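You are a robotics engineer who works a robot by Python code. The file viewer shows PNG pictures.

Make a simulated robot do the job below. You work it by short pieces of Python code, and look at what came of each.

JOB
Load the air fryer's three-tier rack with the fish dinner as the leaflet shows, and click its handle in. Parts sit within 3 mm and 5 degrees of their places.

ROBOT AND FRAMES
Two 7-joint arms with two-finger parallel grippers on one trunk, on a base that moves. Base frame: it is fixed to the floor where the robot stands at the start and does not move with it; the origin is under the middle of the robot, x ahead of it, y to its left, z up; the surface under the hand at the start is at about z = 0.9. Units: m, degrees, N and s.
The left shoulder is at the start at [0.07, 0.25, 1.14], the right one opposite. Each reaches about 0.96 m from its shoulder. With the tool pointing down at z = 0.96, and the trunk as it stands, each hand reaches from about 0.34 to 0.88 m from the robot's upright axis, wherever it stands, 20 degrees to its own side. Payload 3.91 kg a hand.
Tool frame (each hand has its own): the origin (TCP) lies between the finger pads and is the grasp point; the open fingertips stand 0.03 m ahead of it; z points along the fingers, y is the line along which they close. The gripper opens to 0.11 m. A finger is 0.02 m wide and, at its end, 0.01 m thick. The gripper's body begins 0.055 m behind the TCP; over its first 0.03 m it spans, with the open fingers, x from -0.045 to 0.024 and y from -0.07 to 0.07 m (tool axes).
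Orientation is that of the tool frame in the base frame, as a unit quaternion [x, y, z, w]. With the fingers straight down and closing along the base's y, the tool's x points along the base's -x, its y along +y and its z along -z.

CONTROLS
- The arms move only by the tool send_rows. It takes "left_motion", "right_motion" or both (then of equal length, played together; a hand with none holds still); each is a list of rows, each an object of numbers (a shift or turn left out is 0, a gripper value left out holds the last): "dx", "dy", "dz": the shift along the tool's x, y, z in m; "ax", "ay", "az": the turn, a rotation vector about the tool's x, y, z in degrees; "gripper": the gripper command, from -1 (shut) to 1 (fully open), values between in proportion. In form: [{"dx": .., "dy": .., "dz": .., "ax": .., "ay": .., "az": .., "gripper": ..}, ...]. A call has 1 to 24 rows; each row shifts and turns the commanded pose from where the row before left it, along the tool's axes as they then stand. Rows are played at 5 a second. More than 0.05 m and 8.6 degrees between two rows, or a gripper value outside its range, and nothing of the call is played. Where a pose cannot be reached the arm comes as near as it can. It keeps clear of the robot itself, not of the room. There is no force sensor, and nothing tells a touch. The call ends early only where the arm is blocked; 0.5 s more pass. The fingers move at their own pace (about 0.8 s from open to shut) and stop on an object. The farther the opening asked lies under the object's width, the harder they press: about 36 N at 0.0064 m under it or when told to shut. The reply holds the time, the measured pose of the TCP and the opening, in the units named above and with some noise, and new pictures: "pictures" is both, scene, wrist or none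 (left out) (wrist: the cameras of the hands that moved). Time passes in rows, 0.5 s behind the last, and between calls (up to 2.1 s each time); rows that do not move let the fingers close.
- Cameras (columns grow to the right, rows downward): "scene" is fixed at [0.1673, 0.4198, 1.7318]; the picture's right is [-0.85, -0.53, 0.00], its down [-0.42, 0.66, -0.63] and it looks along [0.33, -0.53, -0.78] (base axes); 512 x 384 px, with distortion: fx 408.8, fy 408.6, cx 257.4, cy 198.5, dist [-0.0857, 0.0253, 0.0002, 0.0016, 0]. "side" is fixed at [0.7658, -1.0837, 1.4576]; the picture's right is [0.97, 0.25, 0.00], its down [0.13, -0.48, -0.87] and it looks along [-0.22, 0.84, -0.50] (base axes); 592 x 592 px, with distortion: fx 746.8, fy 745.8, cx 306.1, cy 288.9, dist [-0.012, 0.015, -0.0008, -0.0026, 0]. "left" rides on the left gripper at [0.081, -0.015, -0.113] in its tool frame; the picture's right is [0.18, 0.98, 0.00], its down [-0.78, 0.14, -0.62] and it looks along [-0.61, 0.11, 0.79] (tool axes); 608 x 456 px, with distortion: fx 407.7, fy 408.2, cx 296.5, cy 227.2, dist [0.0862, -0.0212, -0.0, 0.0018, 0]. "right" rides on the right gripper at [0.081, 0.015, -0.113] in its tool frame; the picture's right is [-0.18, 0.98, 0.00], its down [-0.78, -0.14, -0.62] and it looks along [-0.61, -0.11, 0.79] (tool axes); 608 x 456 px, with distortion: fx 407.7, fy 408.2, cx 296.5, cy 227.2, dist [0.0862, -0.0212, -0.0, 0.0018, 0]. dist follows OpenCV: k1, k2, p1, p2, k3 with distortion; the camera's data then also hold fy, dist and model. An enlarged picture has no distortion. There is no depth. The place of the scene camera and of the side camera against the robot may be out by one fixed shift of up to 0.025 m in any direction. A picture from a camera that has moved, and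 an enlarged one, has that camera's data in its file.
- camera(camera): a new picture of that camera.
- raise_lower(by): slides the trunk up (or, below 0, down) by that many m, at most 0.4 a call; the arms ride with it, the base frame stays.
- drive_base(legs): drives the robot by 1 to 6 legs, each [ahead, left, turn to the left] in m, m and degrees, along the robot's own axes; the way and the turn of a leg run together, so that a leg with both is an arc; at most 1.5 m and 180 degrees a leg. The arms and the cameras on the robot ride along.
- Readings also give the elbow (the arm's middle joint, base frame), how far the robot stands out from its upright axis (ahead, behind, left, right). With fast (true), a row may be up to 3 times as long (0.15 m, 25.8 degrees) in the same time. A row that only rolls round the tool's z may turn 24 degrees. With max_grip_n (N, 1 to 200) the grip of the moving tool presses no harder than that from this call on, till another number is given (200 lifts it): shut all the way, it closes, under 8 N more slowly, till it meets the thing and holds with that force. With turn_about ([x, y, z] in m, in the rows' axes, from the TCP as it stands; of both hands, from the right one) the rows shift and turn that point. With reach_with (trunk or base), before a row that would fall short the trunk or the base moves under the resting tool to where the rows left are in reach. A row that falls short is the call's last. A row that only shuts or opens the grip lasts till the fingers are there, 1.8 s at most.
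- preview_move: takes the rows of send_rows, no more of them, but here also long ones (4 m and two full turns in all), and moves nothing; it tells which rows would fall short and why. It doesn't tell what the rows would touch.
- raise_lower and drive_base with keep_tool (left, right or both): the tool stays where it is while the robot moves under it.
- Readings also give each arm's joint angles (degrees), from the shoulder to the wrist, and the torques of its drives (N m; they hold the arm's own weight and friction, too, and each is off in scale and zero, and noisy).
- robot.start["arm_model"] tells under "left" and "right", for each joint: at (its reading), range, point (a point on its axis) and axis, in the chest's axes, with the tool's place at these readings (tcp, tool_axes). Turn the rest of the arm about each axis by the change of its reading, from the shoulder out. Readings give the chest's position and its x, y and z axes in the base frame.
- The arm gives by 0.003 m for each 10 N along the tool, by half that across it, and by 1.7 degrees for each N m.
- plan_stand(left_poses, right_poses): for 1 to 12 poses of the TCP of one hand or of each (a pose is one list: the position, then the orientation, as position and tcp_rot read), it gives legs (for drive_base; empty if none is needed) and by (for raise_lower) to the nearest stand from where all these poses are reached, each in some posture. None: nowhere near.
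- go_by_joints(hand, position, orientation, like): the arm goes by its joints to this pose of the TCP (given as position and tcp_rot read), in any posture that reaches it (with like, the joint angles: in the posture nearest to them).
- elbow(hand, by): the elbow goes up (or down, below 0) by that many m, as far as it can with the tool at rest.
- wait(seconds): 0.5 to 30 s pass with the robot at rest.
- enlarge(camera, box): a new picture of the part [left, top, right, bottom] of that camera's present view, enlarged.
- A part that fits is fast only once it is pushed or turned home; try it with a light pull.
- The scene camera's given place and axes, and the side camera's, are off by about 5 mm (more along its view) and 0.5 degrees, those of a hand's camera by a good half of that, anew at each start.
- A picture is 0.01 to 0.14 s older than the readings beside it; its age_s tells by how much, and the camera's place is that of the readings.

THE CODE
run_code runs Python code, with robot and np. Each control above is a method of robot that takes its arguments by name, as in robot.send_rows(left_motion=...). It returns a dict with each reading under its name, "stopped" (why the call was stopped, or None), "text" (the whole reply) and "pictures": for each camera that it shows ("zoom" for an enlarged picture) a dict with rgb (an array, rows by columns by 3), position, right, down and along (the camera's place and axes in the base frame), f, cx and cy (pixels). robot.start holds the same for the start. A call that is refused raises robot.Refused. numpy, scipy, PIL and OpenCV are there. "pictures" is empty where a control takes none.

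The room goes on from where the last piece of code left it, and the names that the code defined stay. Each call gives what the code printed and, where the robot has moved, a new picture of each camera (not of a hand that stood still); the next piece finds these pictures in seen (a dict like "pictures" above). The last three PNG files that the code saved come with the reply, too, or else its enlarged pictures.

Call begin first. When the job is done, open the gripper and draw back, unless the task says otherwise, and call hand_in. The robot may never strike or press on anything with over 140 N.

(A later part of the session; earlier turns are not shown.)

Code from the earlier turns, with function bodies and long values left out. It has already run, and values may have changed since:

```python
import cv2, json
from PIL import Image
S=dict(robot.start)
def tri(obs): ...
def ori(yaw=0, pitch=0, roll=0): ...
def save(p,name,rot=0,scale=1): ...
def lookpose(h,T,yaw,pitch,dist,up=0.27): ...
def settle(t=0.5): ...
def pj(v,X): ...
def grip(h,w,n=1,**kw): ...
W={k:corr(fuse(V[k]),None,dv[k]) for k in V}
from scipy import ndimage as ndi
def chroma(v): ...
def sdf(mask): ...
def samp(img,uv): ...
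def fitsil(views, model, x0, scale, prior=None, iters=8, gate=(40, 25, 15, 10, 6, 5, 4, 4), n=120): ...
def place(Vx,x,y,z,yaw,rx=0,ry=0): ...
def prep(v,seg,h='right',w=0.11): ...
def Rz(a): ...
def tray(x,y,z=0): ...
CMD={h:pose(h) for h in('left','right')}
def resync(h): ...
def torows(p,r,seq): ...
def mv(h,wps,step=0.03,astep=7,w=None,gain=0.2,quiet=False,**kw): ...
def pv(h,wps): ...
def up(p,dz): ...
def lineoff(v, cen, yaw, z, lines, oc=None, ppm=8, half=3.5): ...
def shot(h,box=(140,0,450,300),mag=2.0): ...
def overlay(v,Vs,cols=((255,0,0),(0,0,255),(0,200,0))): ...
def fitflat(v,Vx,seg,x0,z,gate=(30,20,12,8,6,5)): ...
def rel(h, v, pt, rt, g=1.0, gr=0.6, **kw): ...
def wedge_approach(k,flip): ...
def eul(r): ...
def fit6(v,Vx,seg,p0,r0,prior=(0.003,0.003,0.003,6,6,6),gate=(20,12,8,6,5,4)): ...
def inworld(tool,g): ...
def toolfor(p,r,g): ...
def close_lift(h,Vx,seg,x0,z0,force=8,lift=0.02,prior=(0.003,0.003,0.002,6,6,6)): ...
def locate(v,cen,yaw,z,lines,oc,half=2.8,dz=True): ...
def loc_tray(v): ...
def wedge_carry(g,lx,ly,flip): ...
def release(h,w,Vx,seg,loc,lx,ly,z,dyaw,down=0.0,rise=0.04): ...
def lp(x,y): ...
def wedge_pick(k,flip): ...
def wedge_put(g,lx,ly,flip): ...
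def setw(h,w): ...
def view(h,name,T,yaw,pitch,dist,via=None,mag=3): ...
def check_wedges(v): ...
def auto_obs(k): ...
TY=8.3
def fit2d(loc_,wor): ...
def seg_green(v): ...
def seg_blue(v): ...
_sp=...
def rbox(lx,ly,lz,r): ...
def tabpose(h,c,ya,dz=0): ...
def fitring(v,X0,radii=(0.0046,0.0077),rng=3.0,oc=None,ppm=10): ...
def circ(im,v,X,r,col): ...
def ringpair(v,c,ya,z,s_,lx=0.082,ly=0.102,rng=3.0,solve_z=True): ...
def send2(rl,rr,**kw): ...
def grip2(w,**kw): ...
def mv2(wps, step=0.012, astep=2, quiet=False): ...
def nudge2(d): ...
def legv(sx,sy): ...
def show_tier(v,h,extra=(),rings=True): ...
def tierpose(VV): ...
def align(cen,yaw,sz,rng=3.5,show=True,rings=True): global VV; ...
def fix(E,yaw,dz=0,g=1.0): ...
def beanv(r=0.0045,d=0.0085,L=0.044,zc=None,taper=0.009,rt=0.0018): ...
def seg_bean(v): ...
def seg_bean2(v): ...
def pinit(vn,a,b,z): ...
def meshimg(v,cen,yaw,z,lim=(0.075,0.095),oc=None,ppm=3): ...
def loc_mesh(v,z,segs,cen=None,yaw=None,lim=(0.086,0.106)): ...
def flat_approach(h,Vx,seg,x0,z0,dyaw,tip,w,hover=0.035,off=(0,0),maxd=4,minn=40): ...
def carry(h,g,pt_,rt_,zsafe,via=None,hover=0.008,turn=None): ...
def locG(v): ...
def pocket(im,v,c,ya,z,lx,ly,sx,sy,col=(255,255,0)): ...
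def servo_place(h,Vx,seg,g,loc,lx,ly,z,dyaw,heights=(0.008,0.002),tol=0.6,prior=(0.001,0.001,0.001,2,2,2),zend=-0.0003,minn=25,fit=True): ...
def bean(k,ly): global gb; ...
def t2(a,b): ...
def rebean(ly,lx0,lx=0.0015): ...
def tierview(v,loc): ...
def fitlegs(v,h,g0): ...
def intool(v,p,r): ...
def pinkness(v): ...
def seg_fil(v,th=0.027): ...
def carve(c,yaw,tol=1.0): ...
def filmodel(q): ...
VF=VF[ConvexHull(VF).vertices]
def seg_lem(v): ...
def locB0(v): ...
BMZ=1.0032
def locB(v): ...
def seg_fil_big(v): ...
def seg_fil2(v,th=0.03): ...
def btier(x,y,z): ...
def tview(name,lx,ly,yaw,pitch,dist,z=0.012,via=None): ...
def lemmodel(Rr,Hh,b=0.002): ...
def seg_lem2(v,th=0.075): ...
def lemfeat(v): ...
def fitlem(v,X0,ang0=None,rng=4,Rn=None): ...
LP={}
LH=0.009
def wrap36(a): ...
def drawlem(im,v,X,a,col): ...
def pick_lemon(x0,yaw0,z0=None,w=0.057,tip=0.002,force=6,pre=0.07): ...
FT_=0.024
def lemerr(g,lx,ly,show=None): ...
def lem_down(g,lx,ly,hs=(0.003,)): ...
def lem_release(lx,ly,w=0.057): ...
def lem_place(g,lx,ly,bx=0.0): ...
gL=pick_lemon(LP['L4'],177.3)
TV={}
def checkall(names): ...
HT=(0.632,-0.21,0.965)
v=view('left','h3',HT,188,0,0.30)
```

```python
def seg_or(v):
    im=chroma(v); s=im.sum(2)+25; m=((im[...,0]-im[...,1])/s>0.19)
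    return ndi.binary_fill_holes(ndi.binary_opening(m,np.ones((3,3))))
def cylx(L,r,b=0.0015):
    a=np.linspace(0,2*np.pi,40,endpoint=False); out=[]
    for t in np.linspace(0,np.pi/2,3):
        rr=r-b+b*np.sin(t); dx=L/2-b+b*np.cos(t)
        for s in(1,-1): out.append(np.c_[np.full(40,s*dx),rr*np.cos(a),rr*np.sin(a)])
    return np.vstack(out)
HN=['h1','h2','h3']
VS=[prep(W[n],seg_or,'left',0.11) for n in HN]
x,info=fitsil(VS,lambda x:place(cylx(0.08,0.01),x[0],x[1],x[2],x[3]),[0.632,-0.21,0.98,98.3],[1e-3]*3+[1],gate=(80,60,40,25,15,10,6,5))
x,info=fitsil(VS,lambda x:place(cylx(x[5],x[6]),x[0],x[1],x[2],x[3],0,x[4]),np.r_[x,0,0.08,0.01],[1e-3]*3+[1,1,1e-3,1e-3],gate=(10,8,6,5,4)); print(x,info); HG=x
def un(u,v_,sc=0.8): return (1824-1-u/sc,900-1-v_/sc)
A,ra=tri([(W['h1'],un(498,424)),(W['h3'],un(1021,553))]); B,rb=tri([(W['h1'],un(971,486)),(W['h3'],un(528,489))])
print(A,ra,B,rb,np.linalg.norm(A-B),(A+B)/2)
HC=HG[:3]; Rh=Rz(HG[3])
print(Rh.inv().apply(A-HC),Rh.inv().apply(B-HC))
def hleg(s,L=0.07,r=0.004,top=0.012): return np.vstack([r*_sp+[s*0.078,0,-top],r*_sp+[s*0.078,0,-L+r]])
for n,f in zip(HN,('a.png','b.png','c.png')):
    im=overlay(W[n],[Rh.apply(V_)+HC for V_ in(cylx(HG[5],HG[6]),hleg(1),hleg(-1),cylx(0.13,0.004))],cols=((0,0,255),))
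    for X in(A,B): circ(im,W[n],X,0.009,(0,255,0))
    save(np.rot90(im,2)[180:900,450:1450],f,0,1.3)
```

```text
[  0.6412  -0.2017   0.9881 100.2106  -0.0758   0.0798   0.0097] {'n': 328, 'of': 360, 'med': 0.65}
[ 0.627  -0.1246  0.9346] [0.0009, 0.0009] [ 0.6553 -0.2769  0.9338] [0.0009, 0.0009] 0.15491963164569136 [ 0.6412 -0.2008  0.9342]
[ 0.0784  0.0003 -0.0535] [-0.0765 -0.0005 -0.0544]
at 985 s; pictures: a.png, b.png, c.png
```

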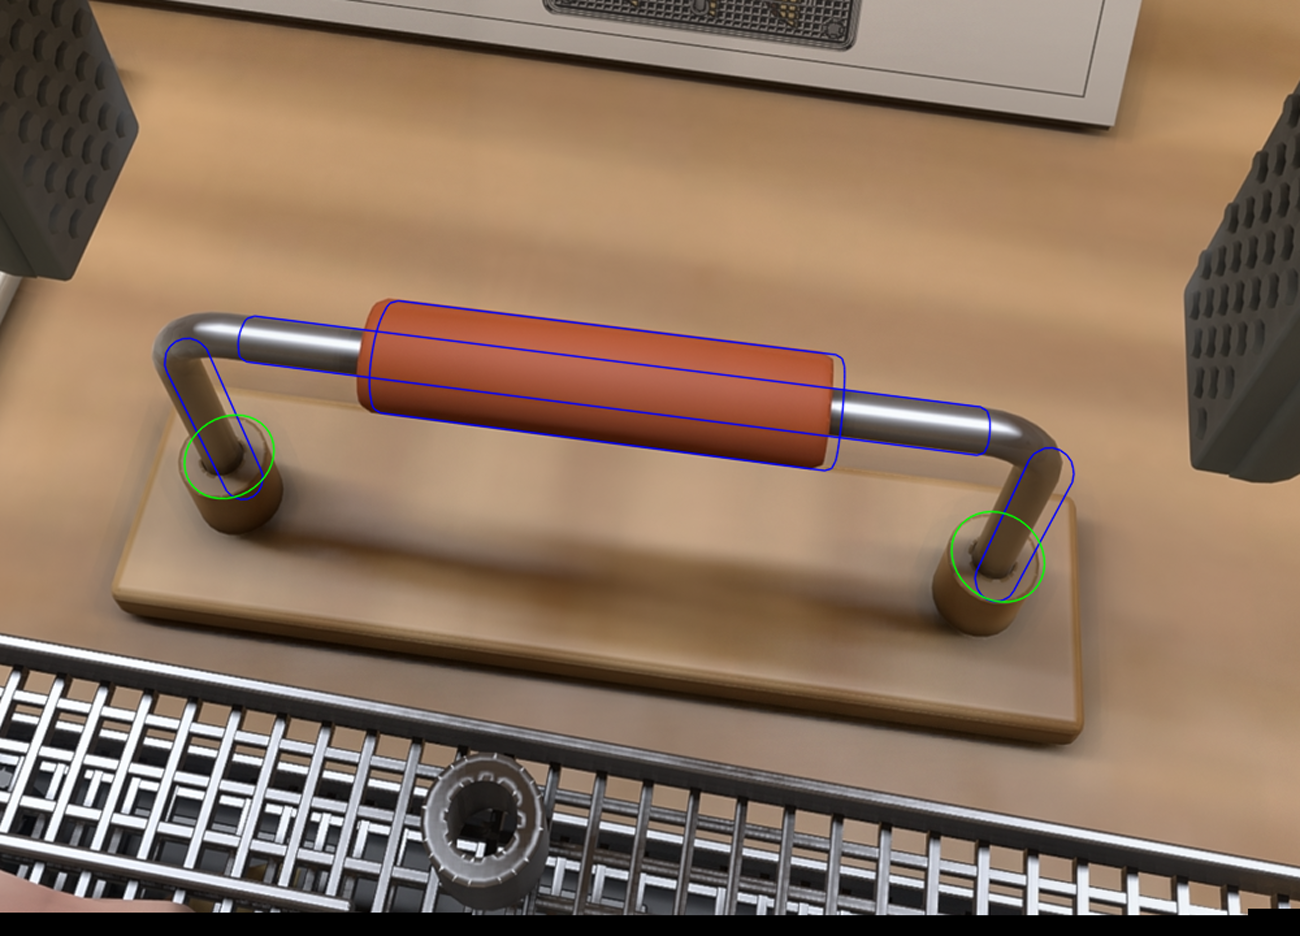

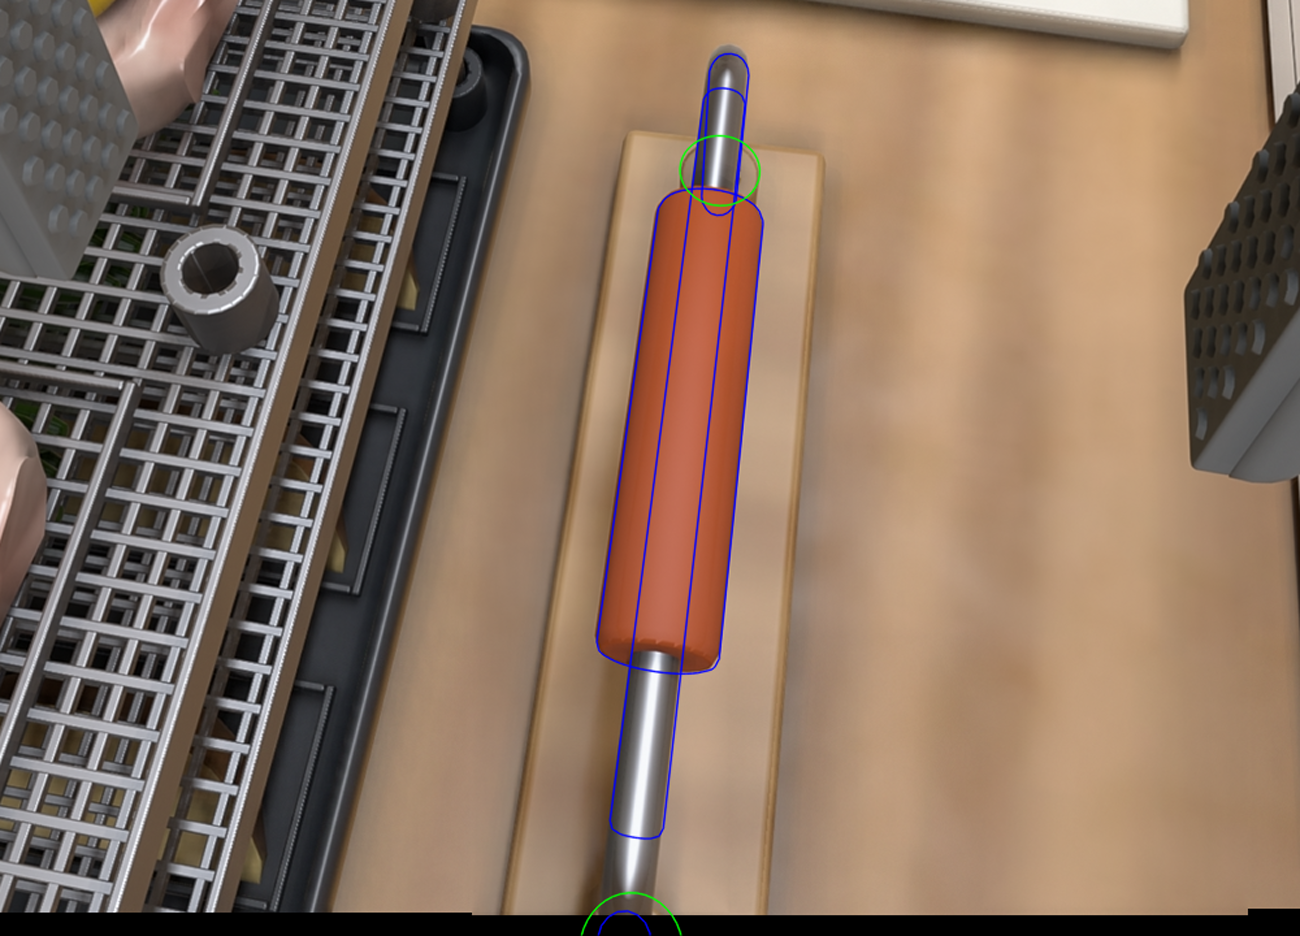

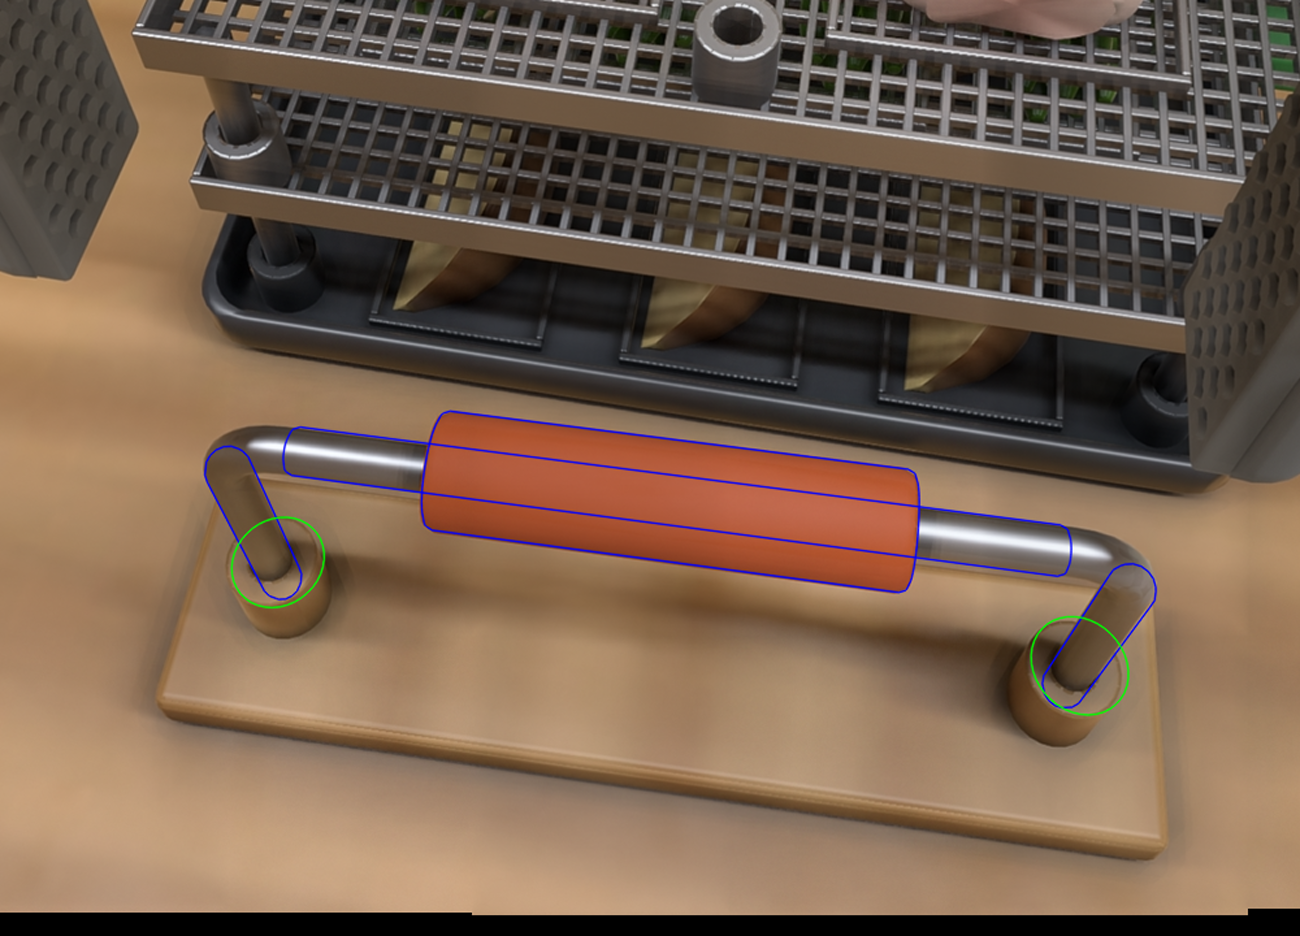

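```python
VG=cylx(0.08,0.0098); HC=np.array([0.6412,-0.2012,0.988]); HY=100.2
mv('left',[(up(HC,0.13),ori(140)),(up(HC,0.11),ori(HY))]); resync('left')
setw('left',0.04)
mv('left',(up(HC,0.055),ori(HY)),step=0.015)
v=shot('left'); x,info=fitsil([prep(v,seg_or,'left',v['w'])],lambda x:place(VG,x[0],x[1],HC[2],x[2]),np.r_[HC[:2],HY],[1e-3,1e-3,1],gate=(20,12,8,6,5)); print(x,info)
rel('left',v,np.r_[x[:2],HC[2]+0.008],ori(x[2]),g=0.8,step=0.008)
v=shot('left'); x,info=fitsil([prep(v,seg_or,'left',v['w'])],lambda x:place(VG,x[0],x[1],HC[2],x[2]),x,[1e-3,1e-3,1],gate=(20,12,8,6,5)); print(x,info)
g=intool(v,np.r_[x[:2],HC[2]],Rz(x[2])); print(g[0]*1000,np.round(g[1].as_matrix(),4))
save(overlay(v,[Rz(x[2]).apply(V_)+np.r_[x[:2],HC[2]] for V_ in(VG,hleg(1),hleg(-1))],cols=((0,0,255),)),'a.png',2,1.4)
```

```text
left at [ 0.641  -0.2017  1.0984] err [-0.2 -0.5  0.4] [-0.06  0.2  -0.21] w 0.1096 j [ 114   31 -104   85  -69   91  -28]
left at [ 0.6429 -0.2011  1.0439] err [1.7 0.1 0.9] [ 0.1   0.18 -0.14] w 0.0396 j [ 110   31 -106   88  -72   86  -27]
[  0.6411  -0.2014 100.2752] {'n': 114, 'of': 120, 'med': 0.92}
left at [ 0.639  -0.2019  0.996 ] err [-2.1 -0.5 -0. ] [ 0.05 -0.29  0.07] w 0.0396 j [ 107   32 -108   90  -76   81  -25]
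[  0.6413  -0.2013 100.3127] {'n': 91, 'of': 120, 'med': 0.68}
[-0.1668 -2.3405  8.0518] [[-1.     -0.0003 -0.0005]
 [-0.0003  1.     -0.0057]
 [ 0.0005 -0.0057 -1.    ]]
at 994 s; pictures: scene, left, side, a.png
```

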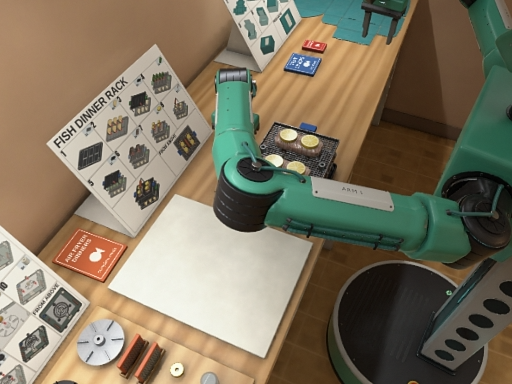

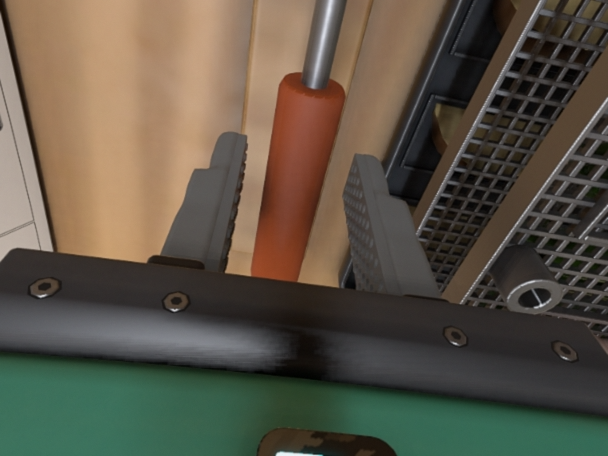

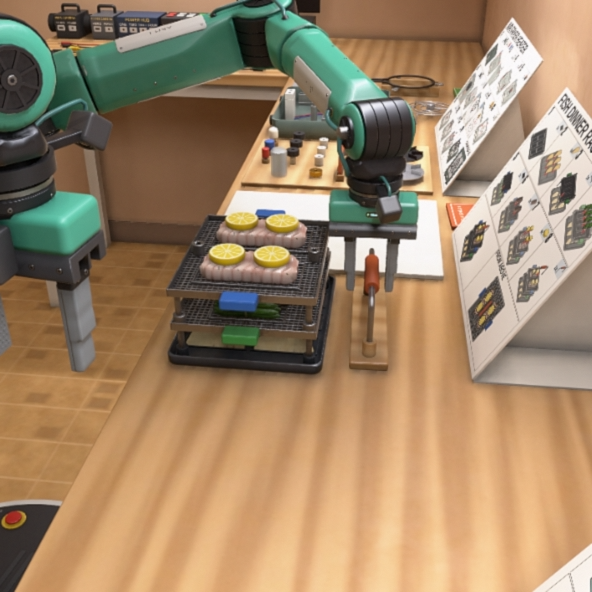

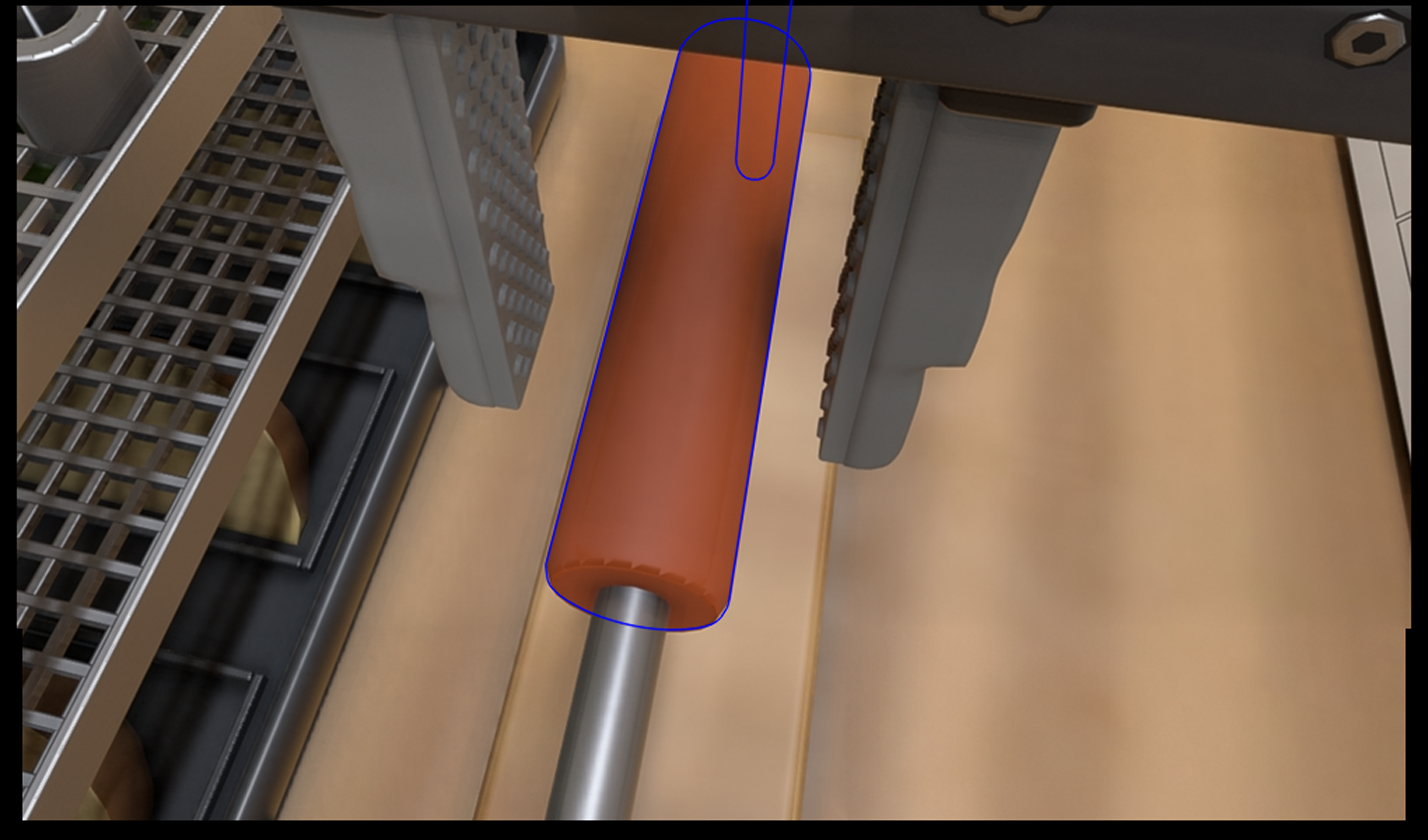

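```python
def hfit(v,x,z): 
    return fitsil([prep(v,seg_or,'left',v['w'])],lambda x:place(VG,x[0],x[1],z,x[2]),x,[1e-3,1e-3,1],gate=(20,12,8,6,5))
for k in range(4):
    e=np.r_[x[:2],0]-np.r_[v['tool'][0][:2],0]
    if np.linalg.norm(e)<0.0006: break
    mv('left',(CMD['left'][0]+0.6*e,None),gain=0,quiet=True)
    v=shot('left'); x,info=hfit(v,x,HC[2]); g=intool(v,np.r_[x[:2],HC[2]],Rz(x[2])); print(g[0]*1000)
grip('left',0,max_grip_n=200); settle(); print('closed',S['left_gripper_width'])
v=shot('left'); x,info=hfit(v,x,HC[2]); gH=intool(v,np.r_[x[:2],HC[2]],Rz(x[2])); print(x,gH[0]*1000,np.round(gH[1].as_matrix(),4))
mv('left',(up(CMD['left'][0],0.008),None),step=0.004,gain=0)
z=robot.enlarge(camera='side',box=[320,225,420,375])
```

```text
[-0.542   0.3529  7.8324]
[-0.4711  0.3859  7.9306]
closed 0.0186
[  0.6404  -0.2013 100.3001] [-0.0044 -0.0101  7.7116] [[-1.     -0.0012 -0.0009]
 [-0.0012  1.     -0.0021]
 [ 0.0009 -0.0021 -1.    ]]
left at [ 0.641  -0.2014  1.0029] err [-1.3 -0.7 -1.1] [ 0.06 -0.19  0.08] w 0.0186 j [ 107   32 -107   89  -76   82  -25]
at 999 s; pictures: scene, left, side, 3682_zoom.png, 3683_zoom.png, 3686_zoom.png
```

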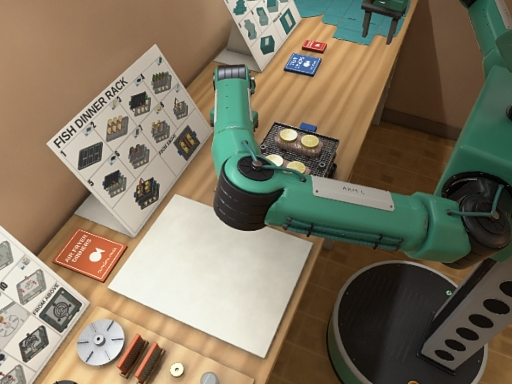

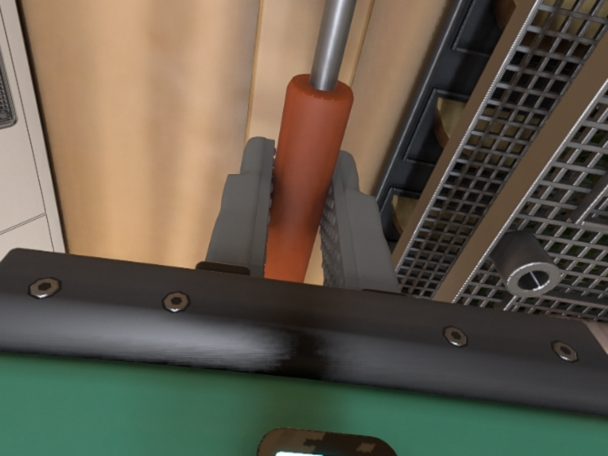

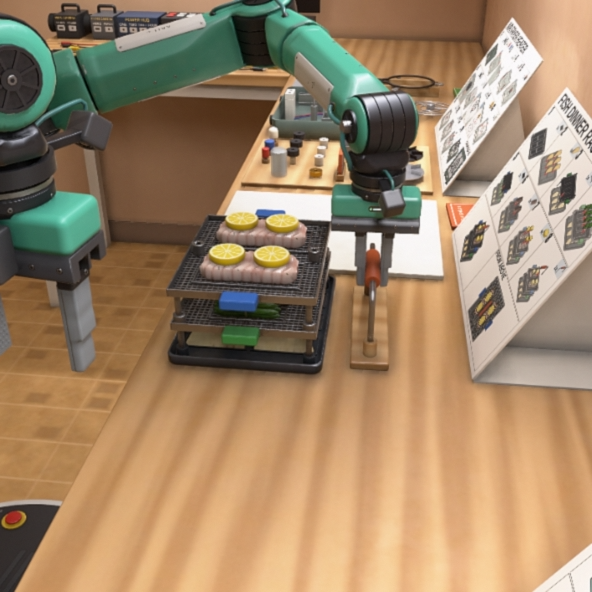

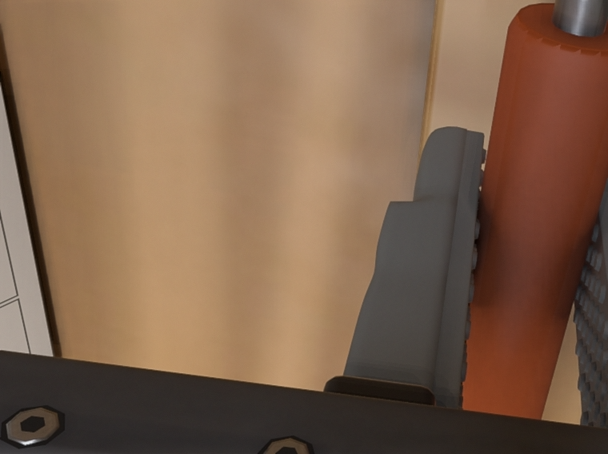

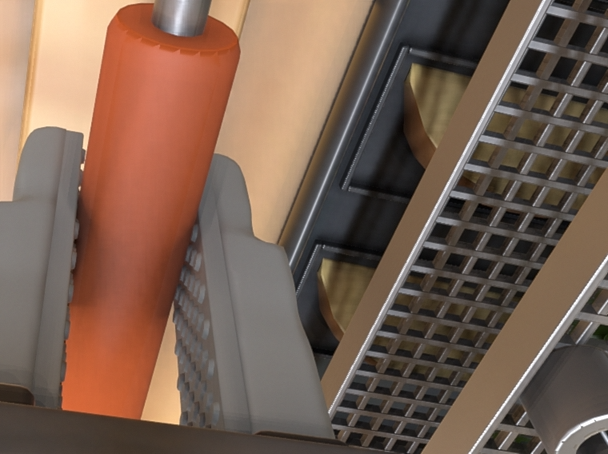

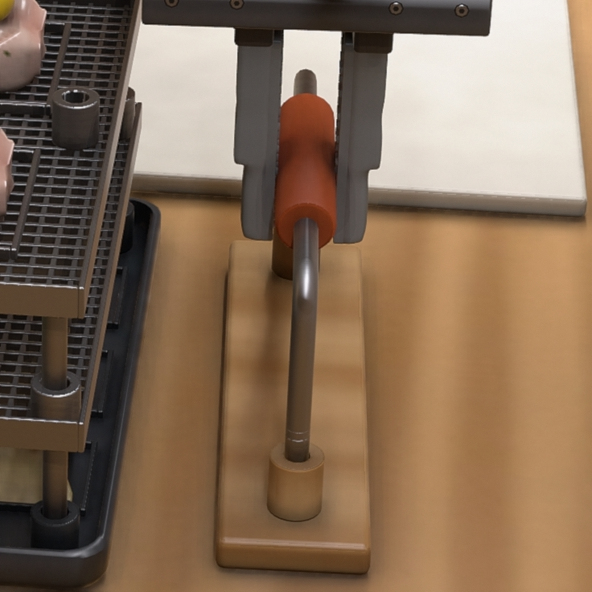

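```python
mv('left',(up(CMD['left'][0],0.022),None),step=0.004,gain=0)
z=robot.enlarge(camera='side',box=[320,215,420,375]); save(z['pictures']['zoom'],'a.png',0,1.5)
```

```text
left at [ 0.6408 -0.2005  1.0263] err [-1.4  0.2  0.3] [ 0.12 -0.17  0.02] w 0.0186 j [ 109   32 -106   89  -74   84  -26]
at 1001 s; pictures: scene, left, side, a.png
```

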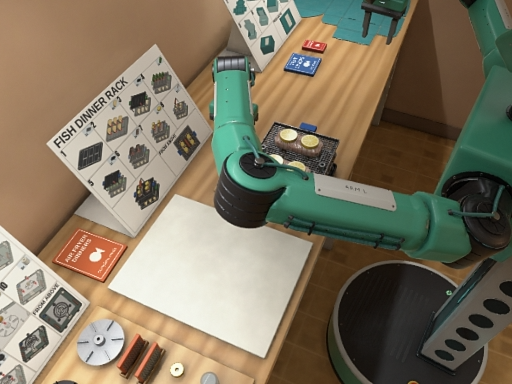

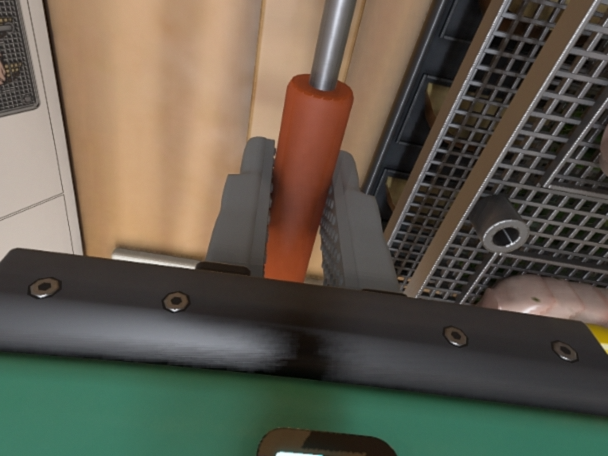

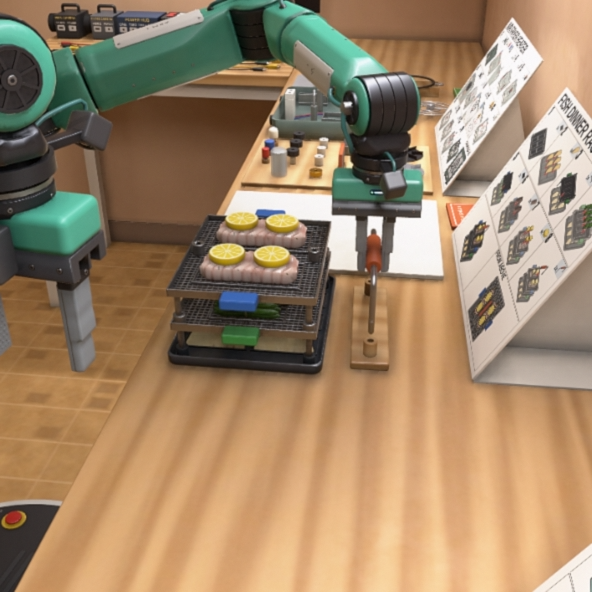

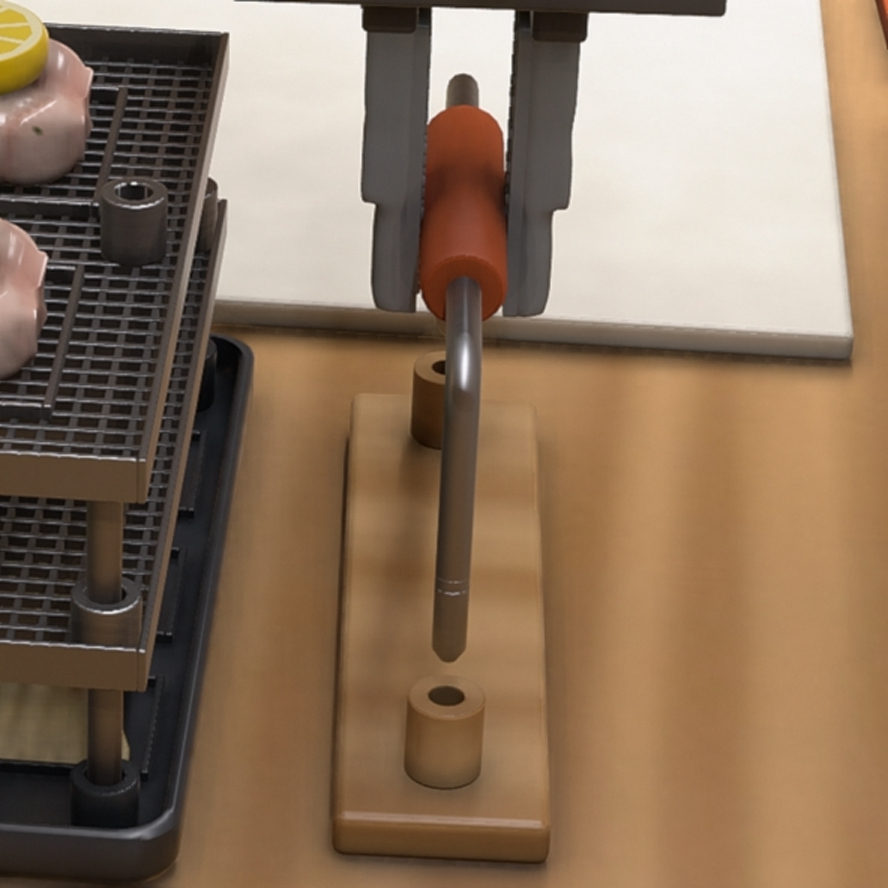

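```python
HL=0.077; SZ=BMZ+0.0145
pc=CMD['left'][0]; zt=1.065+HL+0.008
pt,rt=toolfor(btier(0,0,SZ+HL+0.014),Rz(188.35),gH)
wp=[(np.r_[pc[:2],zt],CMD['left'][1]),(np.r_[pt[:2],zt],rt)]
print(pv('left',wp+[(pt,rt)])[:200])
mv('left',wp[0],step=0.015); mv('left',wp[1],step=0.015,astep=5); mv('left',(pt,rt),step=0.008)
TS=btier(0,0,SZ+0.015)
for yaw,pitch,dist in((-262,40,0.36),(-225,40,0.36),(-230,30,0.38),(55,40,0.36),(45,35,0.36)):
    pp,rr=lookpose('right',TS,yaw,pitch,dist)
    via=[(np.array([0.50,-0.58,1.20]),ori((-90+yaw)/2,pitch/2))]
    print(yaw,pitch,pp,pv('right',via+[(pp,rr)])[:260])
```

```text
every row is in reach
left at [ 0.6408 -0.2006  1.1481] err [-1.5  0.2 -1.9] [ 0.06 -0.2   0.03] w 0.0186 j [ 118   30 -103   82  -67   94  -29]
left at [ 0.4846 -0.225   1.1495] err [-2.3 -1.3 -0.5] [ 0.25 -0.23  0.35] w 0.0186 j [ 134   35 -112  111  -56   84   75]
left at [ 0.4848 -0.2248  1.1144] err [-2.1 -1.1 -2. ] [ 0.25 -0.28  0.3 ] w 0.0186 j [ 132   36 -114  113  -59   80   77]
-262 40 [ 0.5026 -0.4071  1.1642] every row is in reach
-225 40 [ 0.6098 -0.3607  1.1642] every row is in reach
-230 30 [ 0.59   -0.3642  1.2063] every row is in reach
55 40 [ 0.3734 -0.3685  1.1642] every row is in reach
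45 35 [ 0.3585 -0.338   1.1798] every row is in reach
at 1010 s; pictures: scene, left, side
```

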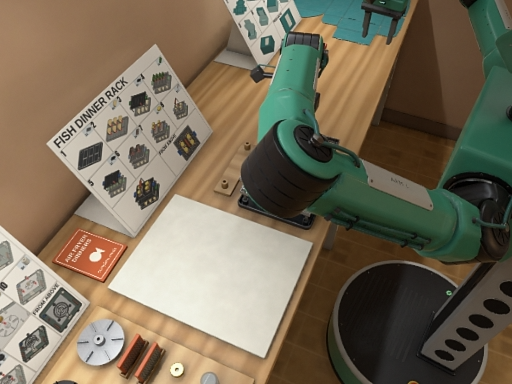

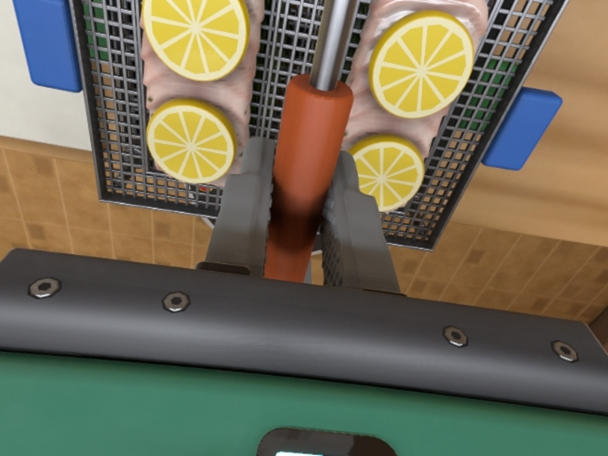

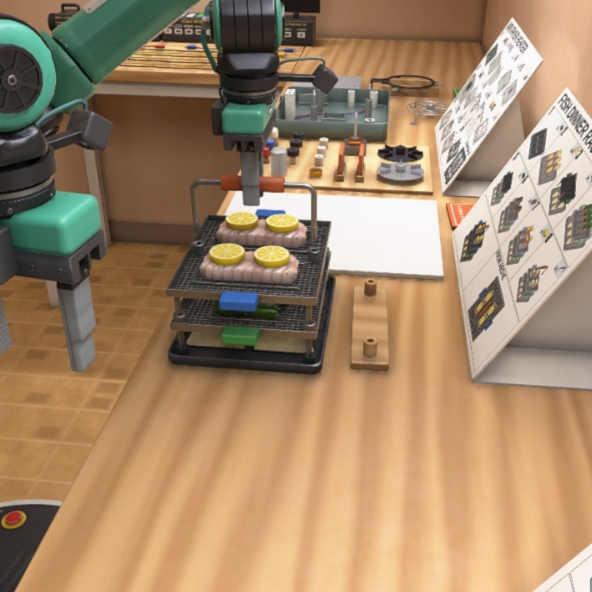

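```python
setw('right',0.11); resync('right')
v=view('right','k1',TS,-262,40,0.36,via=[(np.array([0.50,-0.58,1.20]),ori(-176,20))],mag=3); save(v,'a.png',2)
v=view('right','k2',TS,-228,35,0.37,mag=3); save(v,'b.png',2)
```

```text
right at [ 0.5026 -0.4068  1.1646] err [-0.   0.3  0.4] [ 0.03 -0.11 -0.1 ] w 0.1096 j [ 136   36 -122  108  -24   51  126]
right at [ 0.5991 -0.366   1.1846] err [-0.4 -1.4 -0.6] [ 0.04 -0.27 -0.16] w 0.1096 j [ 121   17 -112   71  -24   86   94]
at 1021 s; pictures: scene, right, side, a.png, b.png
```

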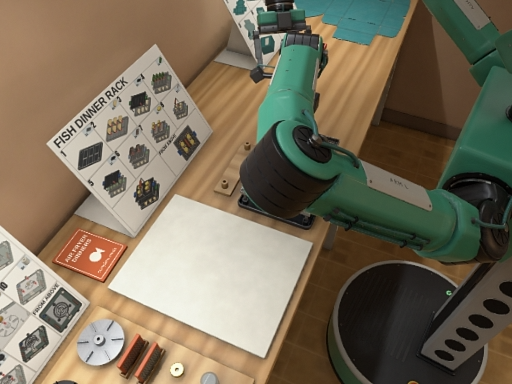

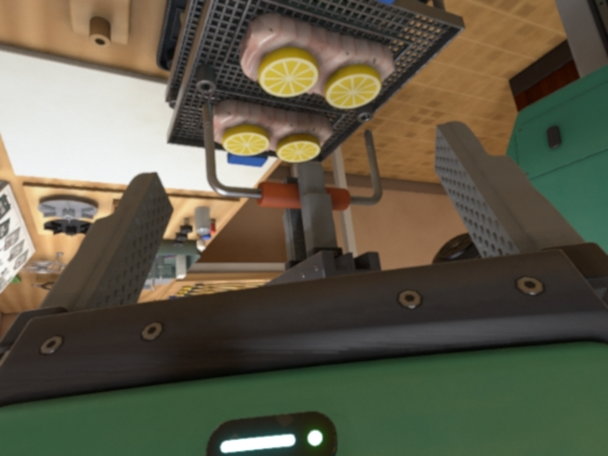

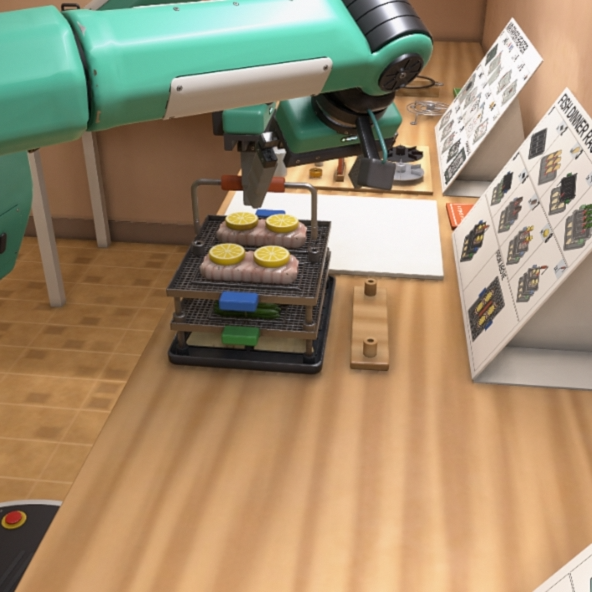

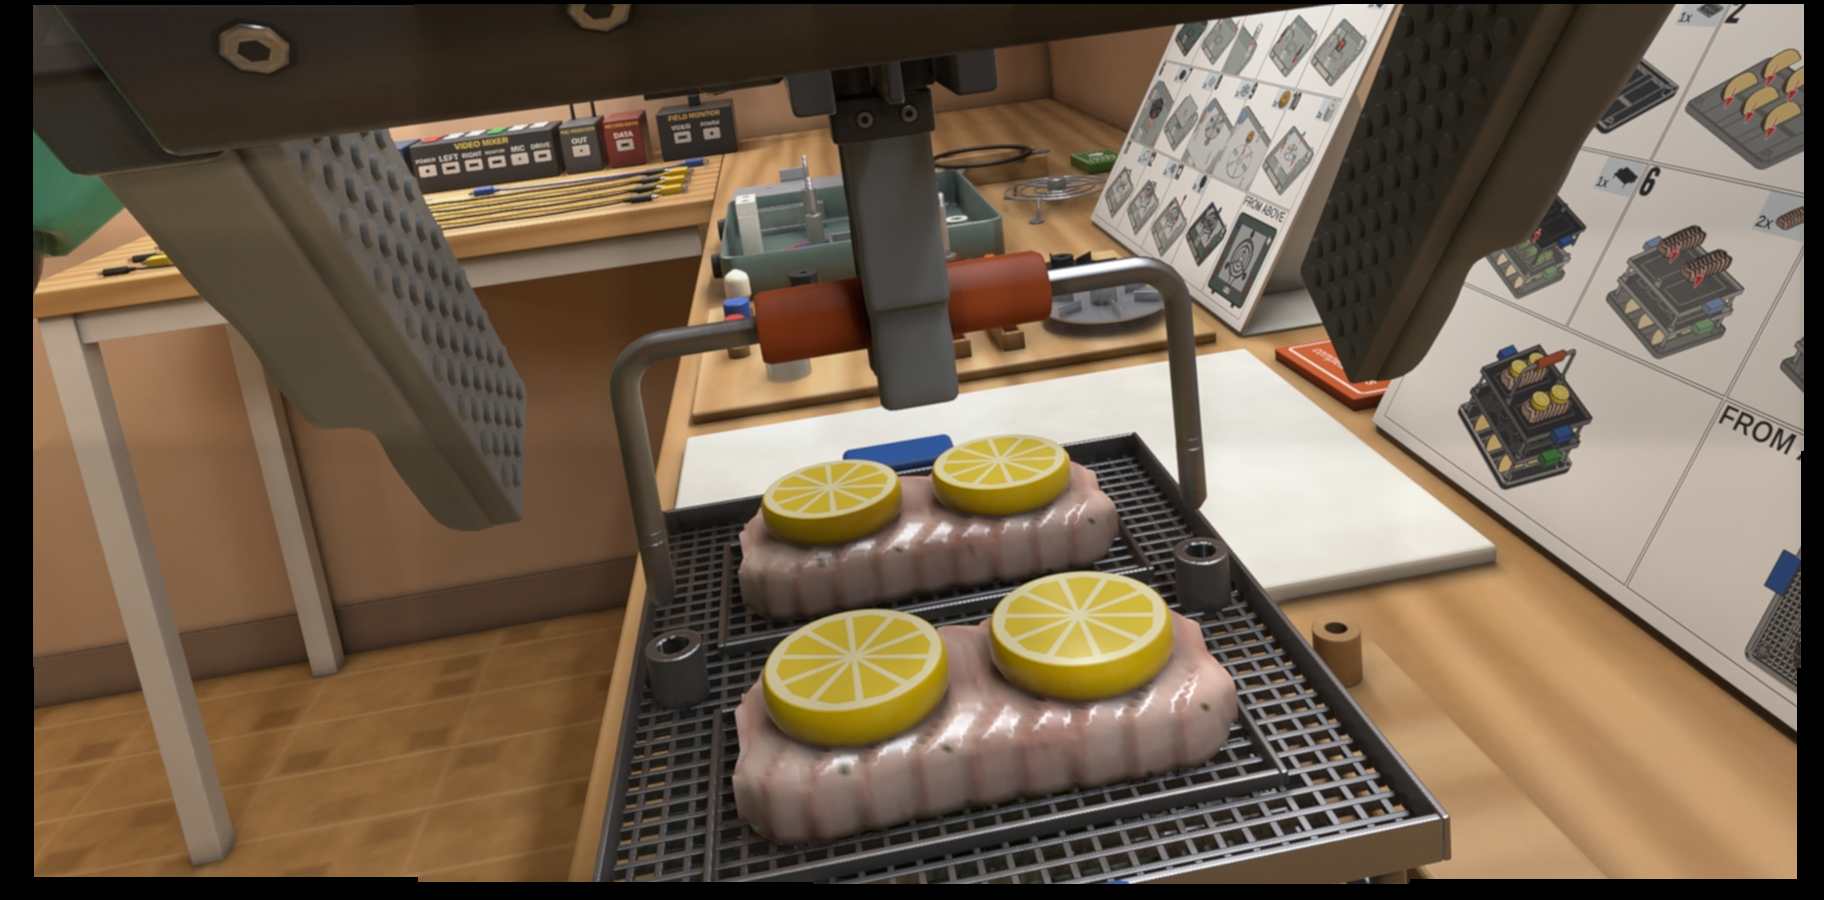

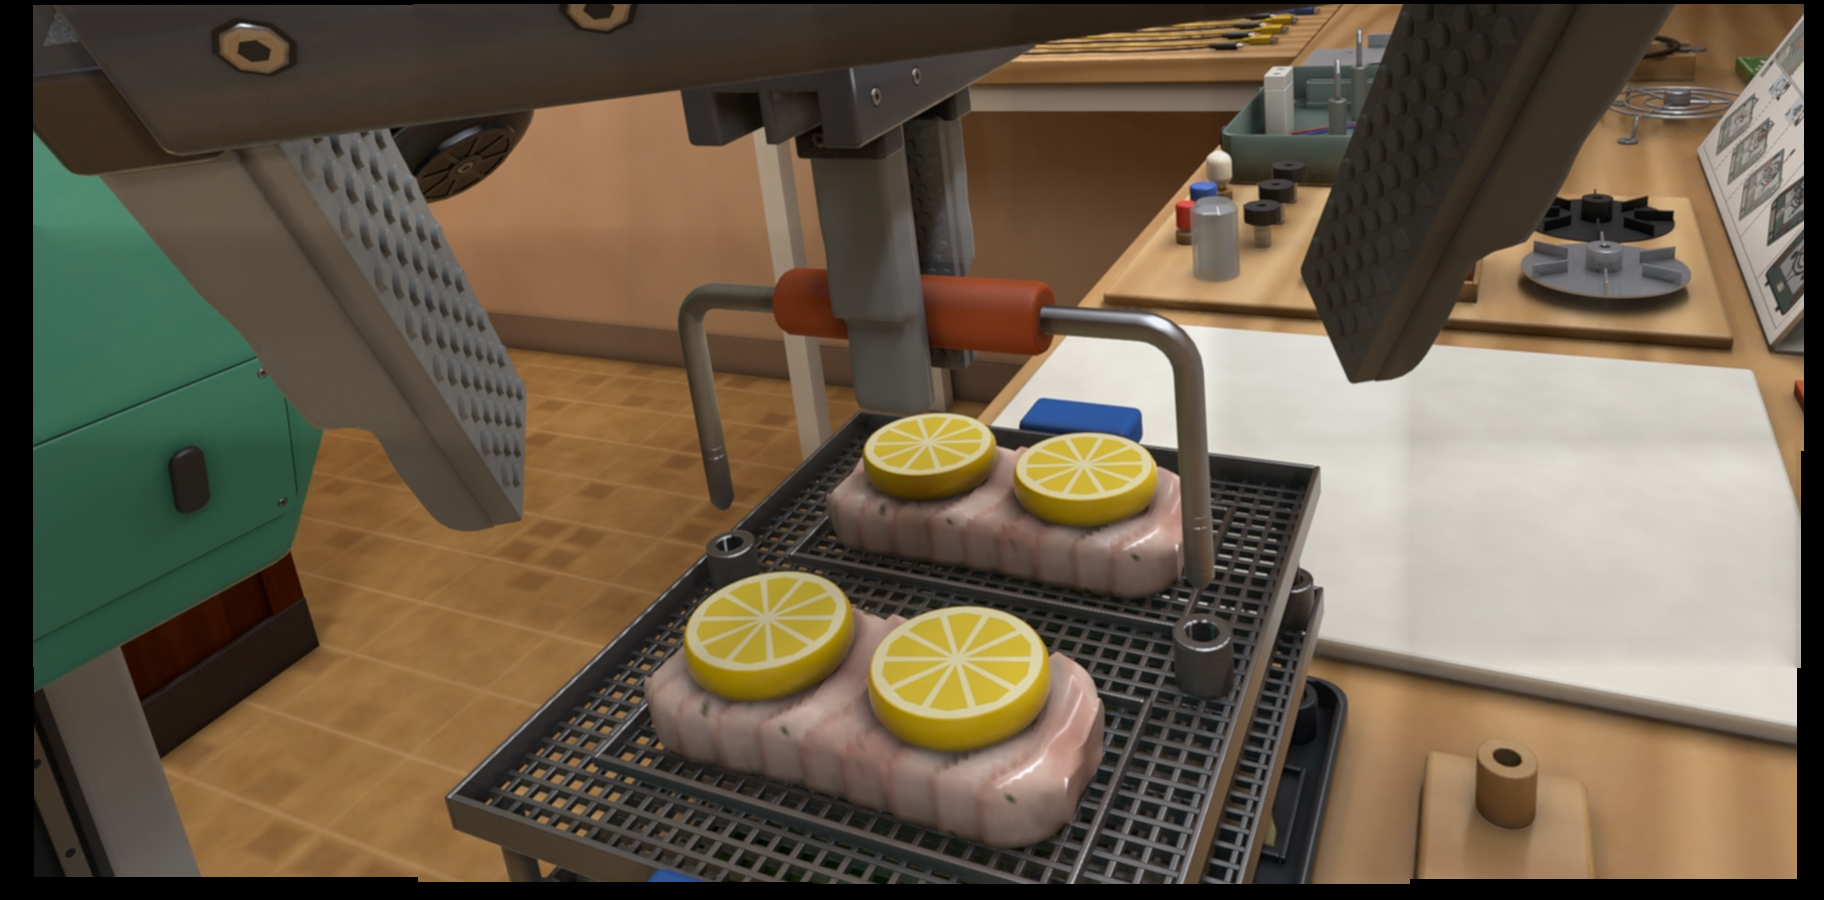

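```python
SZR=SZ-0.0015
def ringscore(v,X,G):
    gx,gy=G; a=np.linspace(0,2*np.pi,72,endpoint=False); s=0
    for k,rr in enumerate((0.0046,0.0077)):
        d=np.c_[np.cos(a),np.sin(a),0*a]; u=pj(v,X+rr*d); t=np.roll(u,-1,0)-np.roll(u,1,0); N=np.c_[t[:,1],-t[:,0]]; N/=np.linalg.norm(N,axis=1)[:,None]
        s+=np.sqrt(np.abs(samp(gx,u)*N[:,0]+samp(gy,u)*N[:,1])).mean()
    return s
def grads(v,sg=1.0):
    g=np.log(cv2.GaussianBlur(cv2.cvtColor(v['rgb'],cv2.COLOR_RGB2GRAY).astype(np.float32),(0,0),sg)+10); gy,gx=np.gradient(g); return gx,gy
def crop(v,X,im=None,half=(60,110),sc=5):
    u=pj(v,np.array([X]))[0]; im=v['rgb'] if im is None else im
    o=dict(v); x0,y0=int(u[0])-half[0],int(u[1])-half[1]
    o['rgb']=cv2.resize(np.ascontiguousarray(im[max(y0,0):y0+2*half[1],x0:x0+2*half[0]]),None,fx=sc,fy=sc,interpolation=cv2.INTER_CUBIC); y0=max(y0,0)
    o['f']=v['f']*sc; o['cx']=(v['cx']-x0+0.5)*sc-0.5; o['cy']=(v['cy']-y0+0.5)*sc-0.5
    if 'fy' in o and o['fy']: o['fy']=v['fy']*sc
    return o
print([k for k in W['k1']])
for n,f in(('k1','a.png'),('k2','b.png')):
    v=W[n]; ims=[]
    for s_ in(-1,1):
        X=btier(s_*0.078,0,SZR); o=crop(v,up(X,0.012),half=(70,90),sc=5); ims.append(np.rot90(o['rgb'],2))
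    save(np.hstack(ims),f)
```

```text
['rgb', 'position', 'right', 'down', 'along', 'f', 'cx', 'cy', 'cam', 'tcp', 'fused', 'raw', 'h', 'w']
at 1021 s; pictures: a.png, b.png
```

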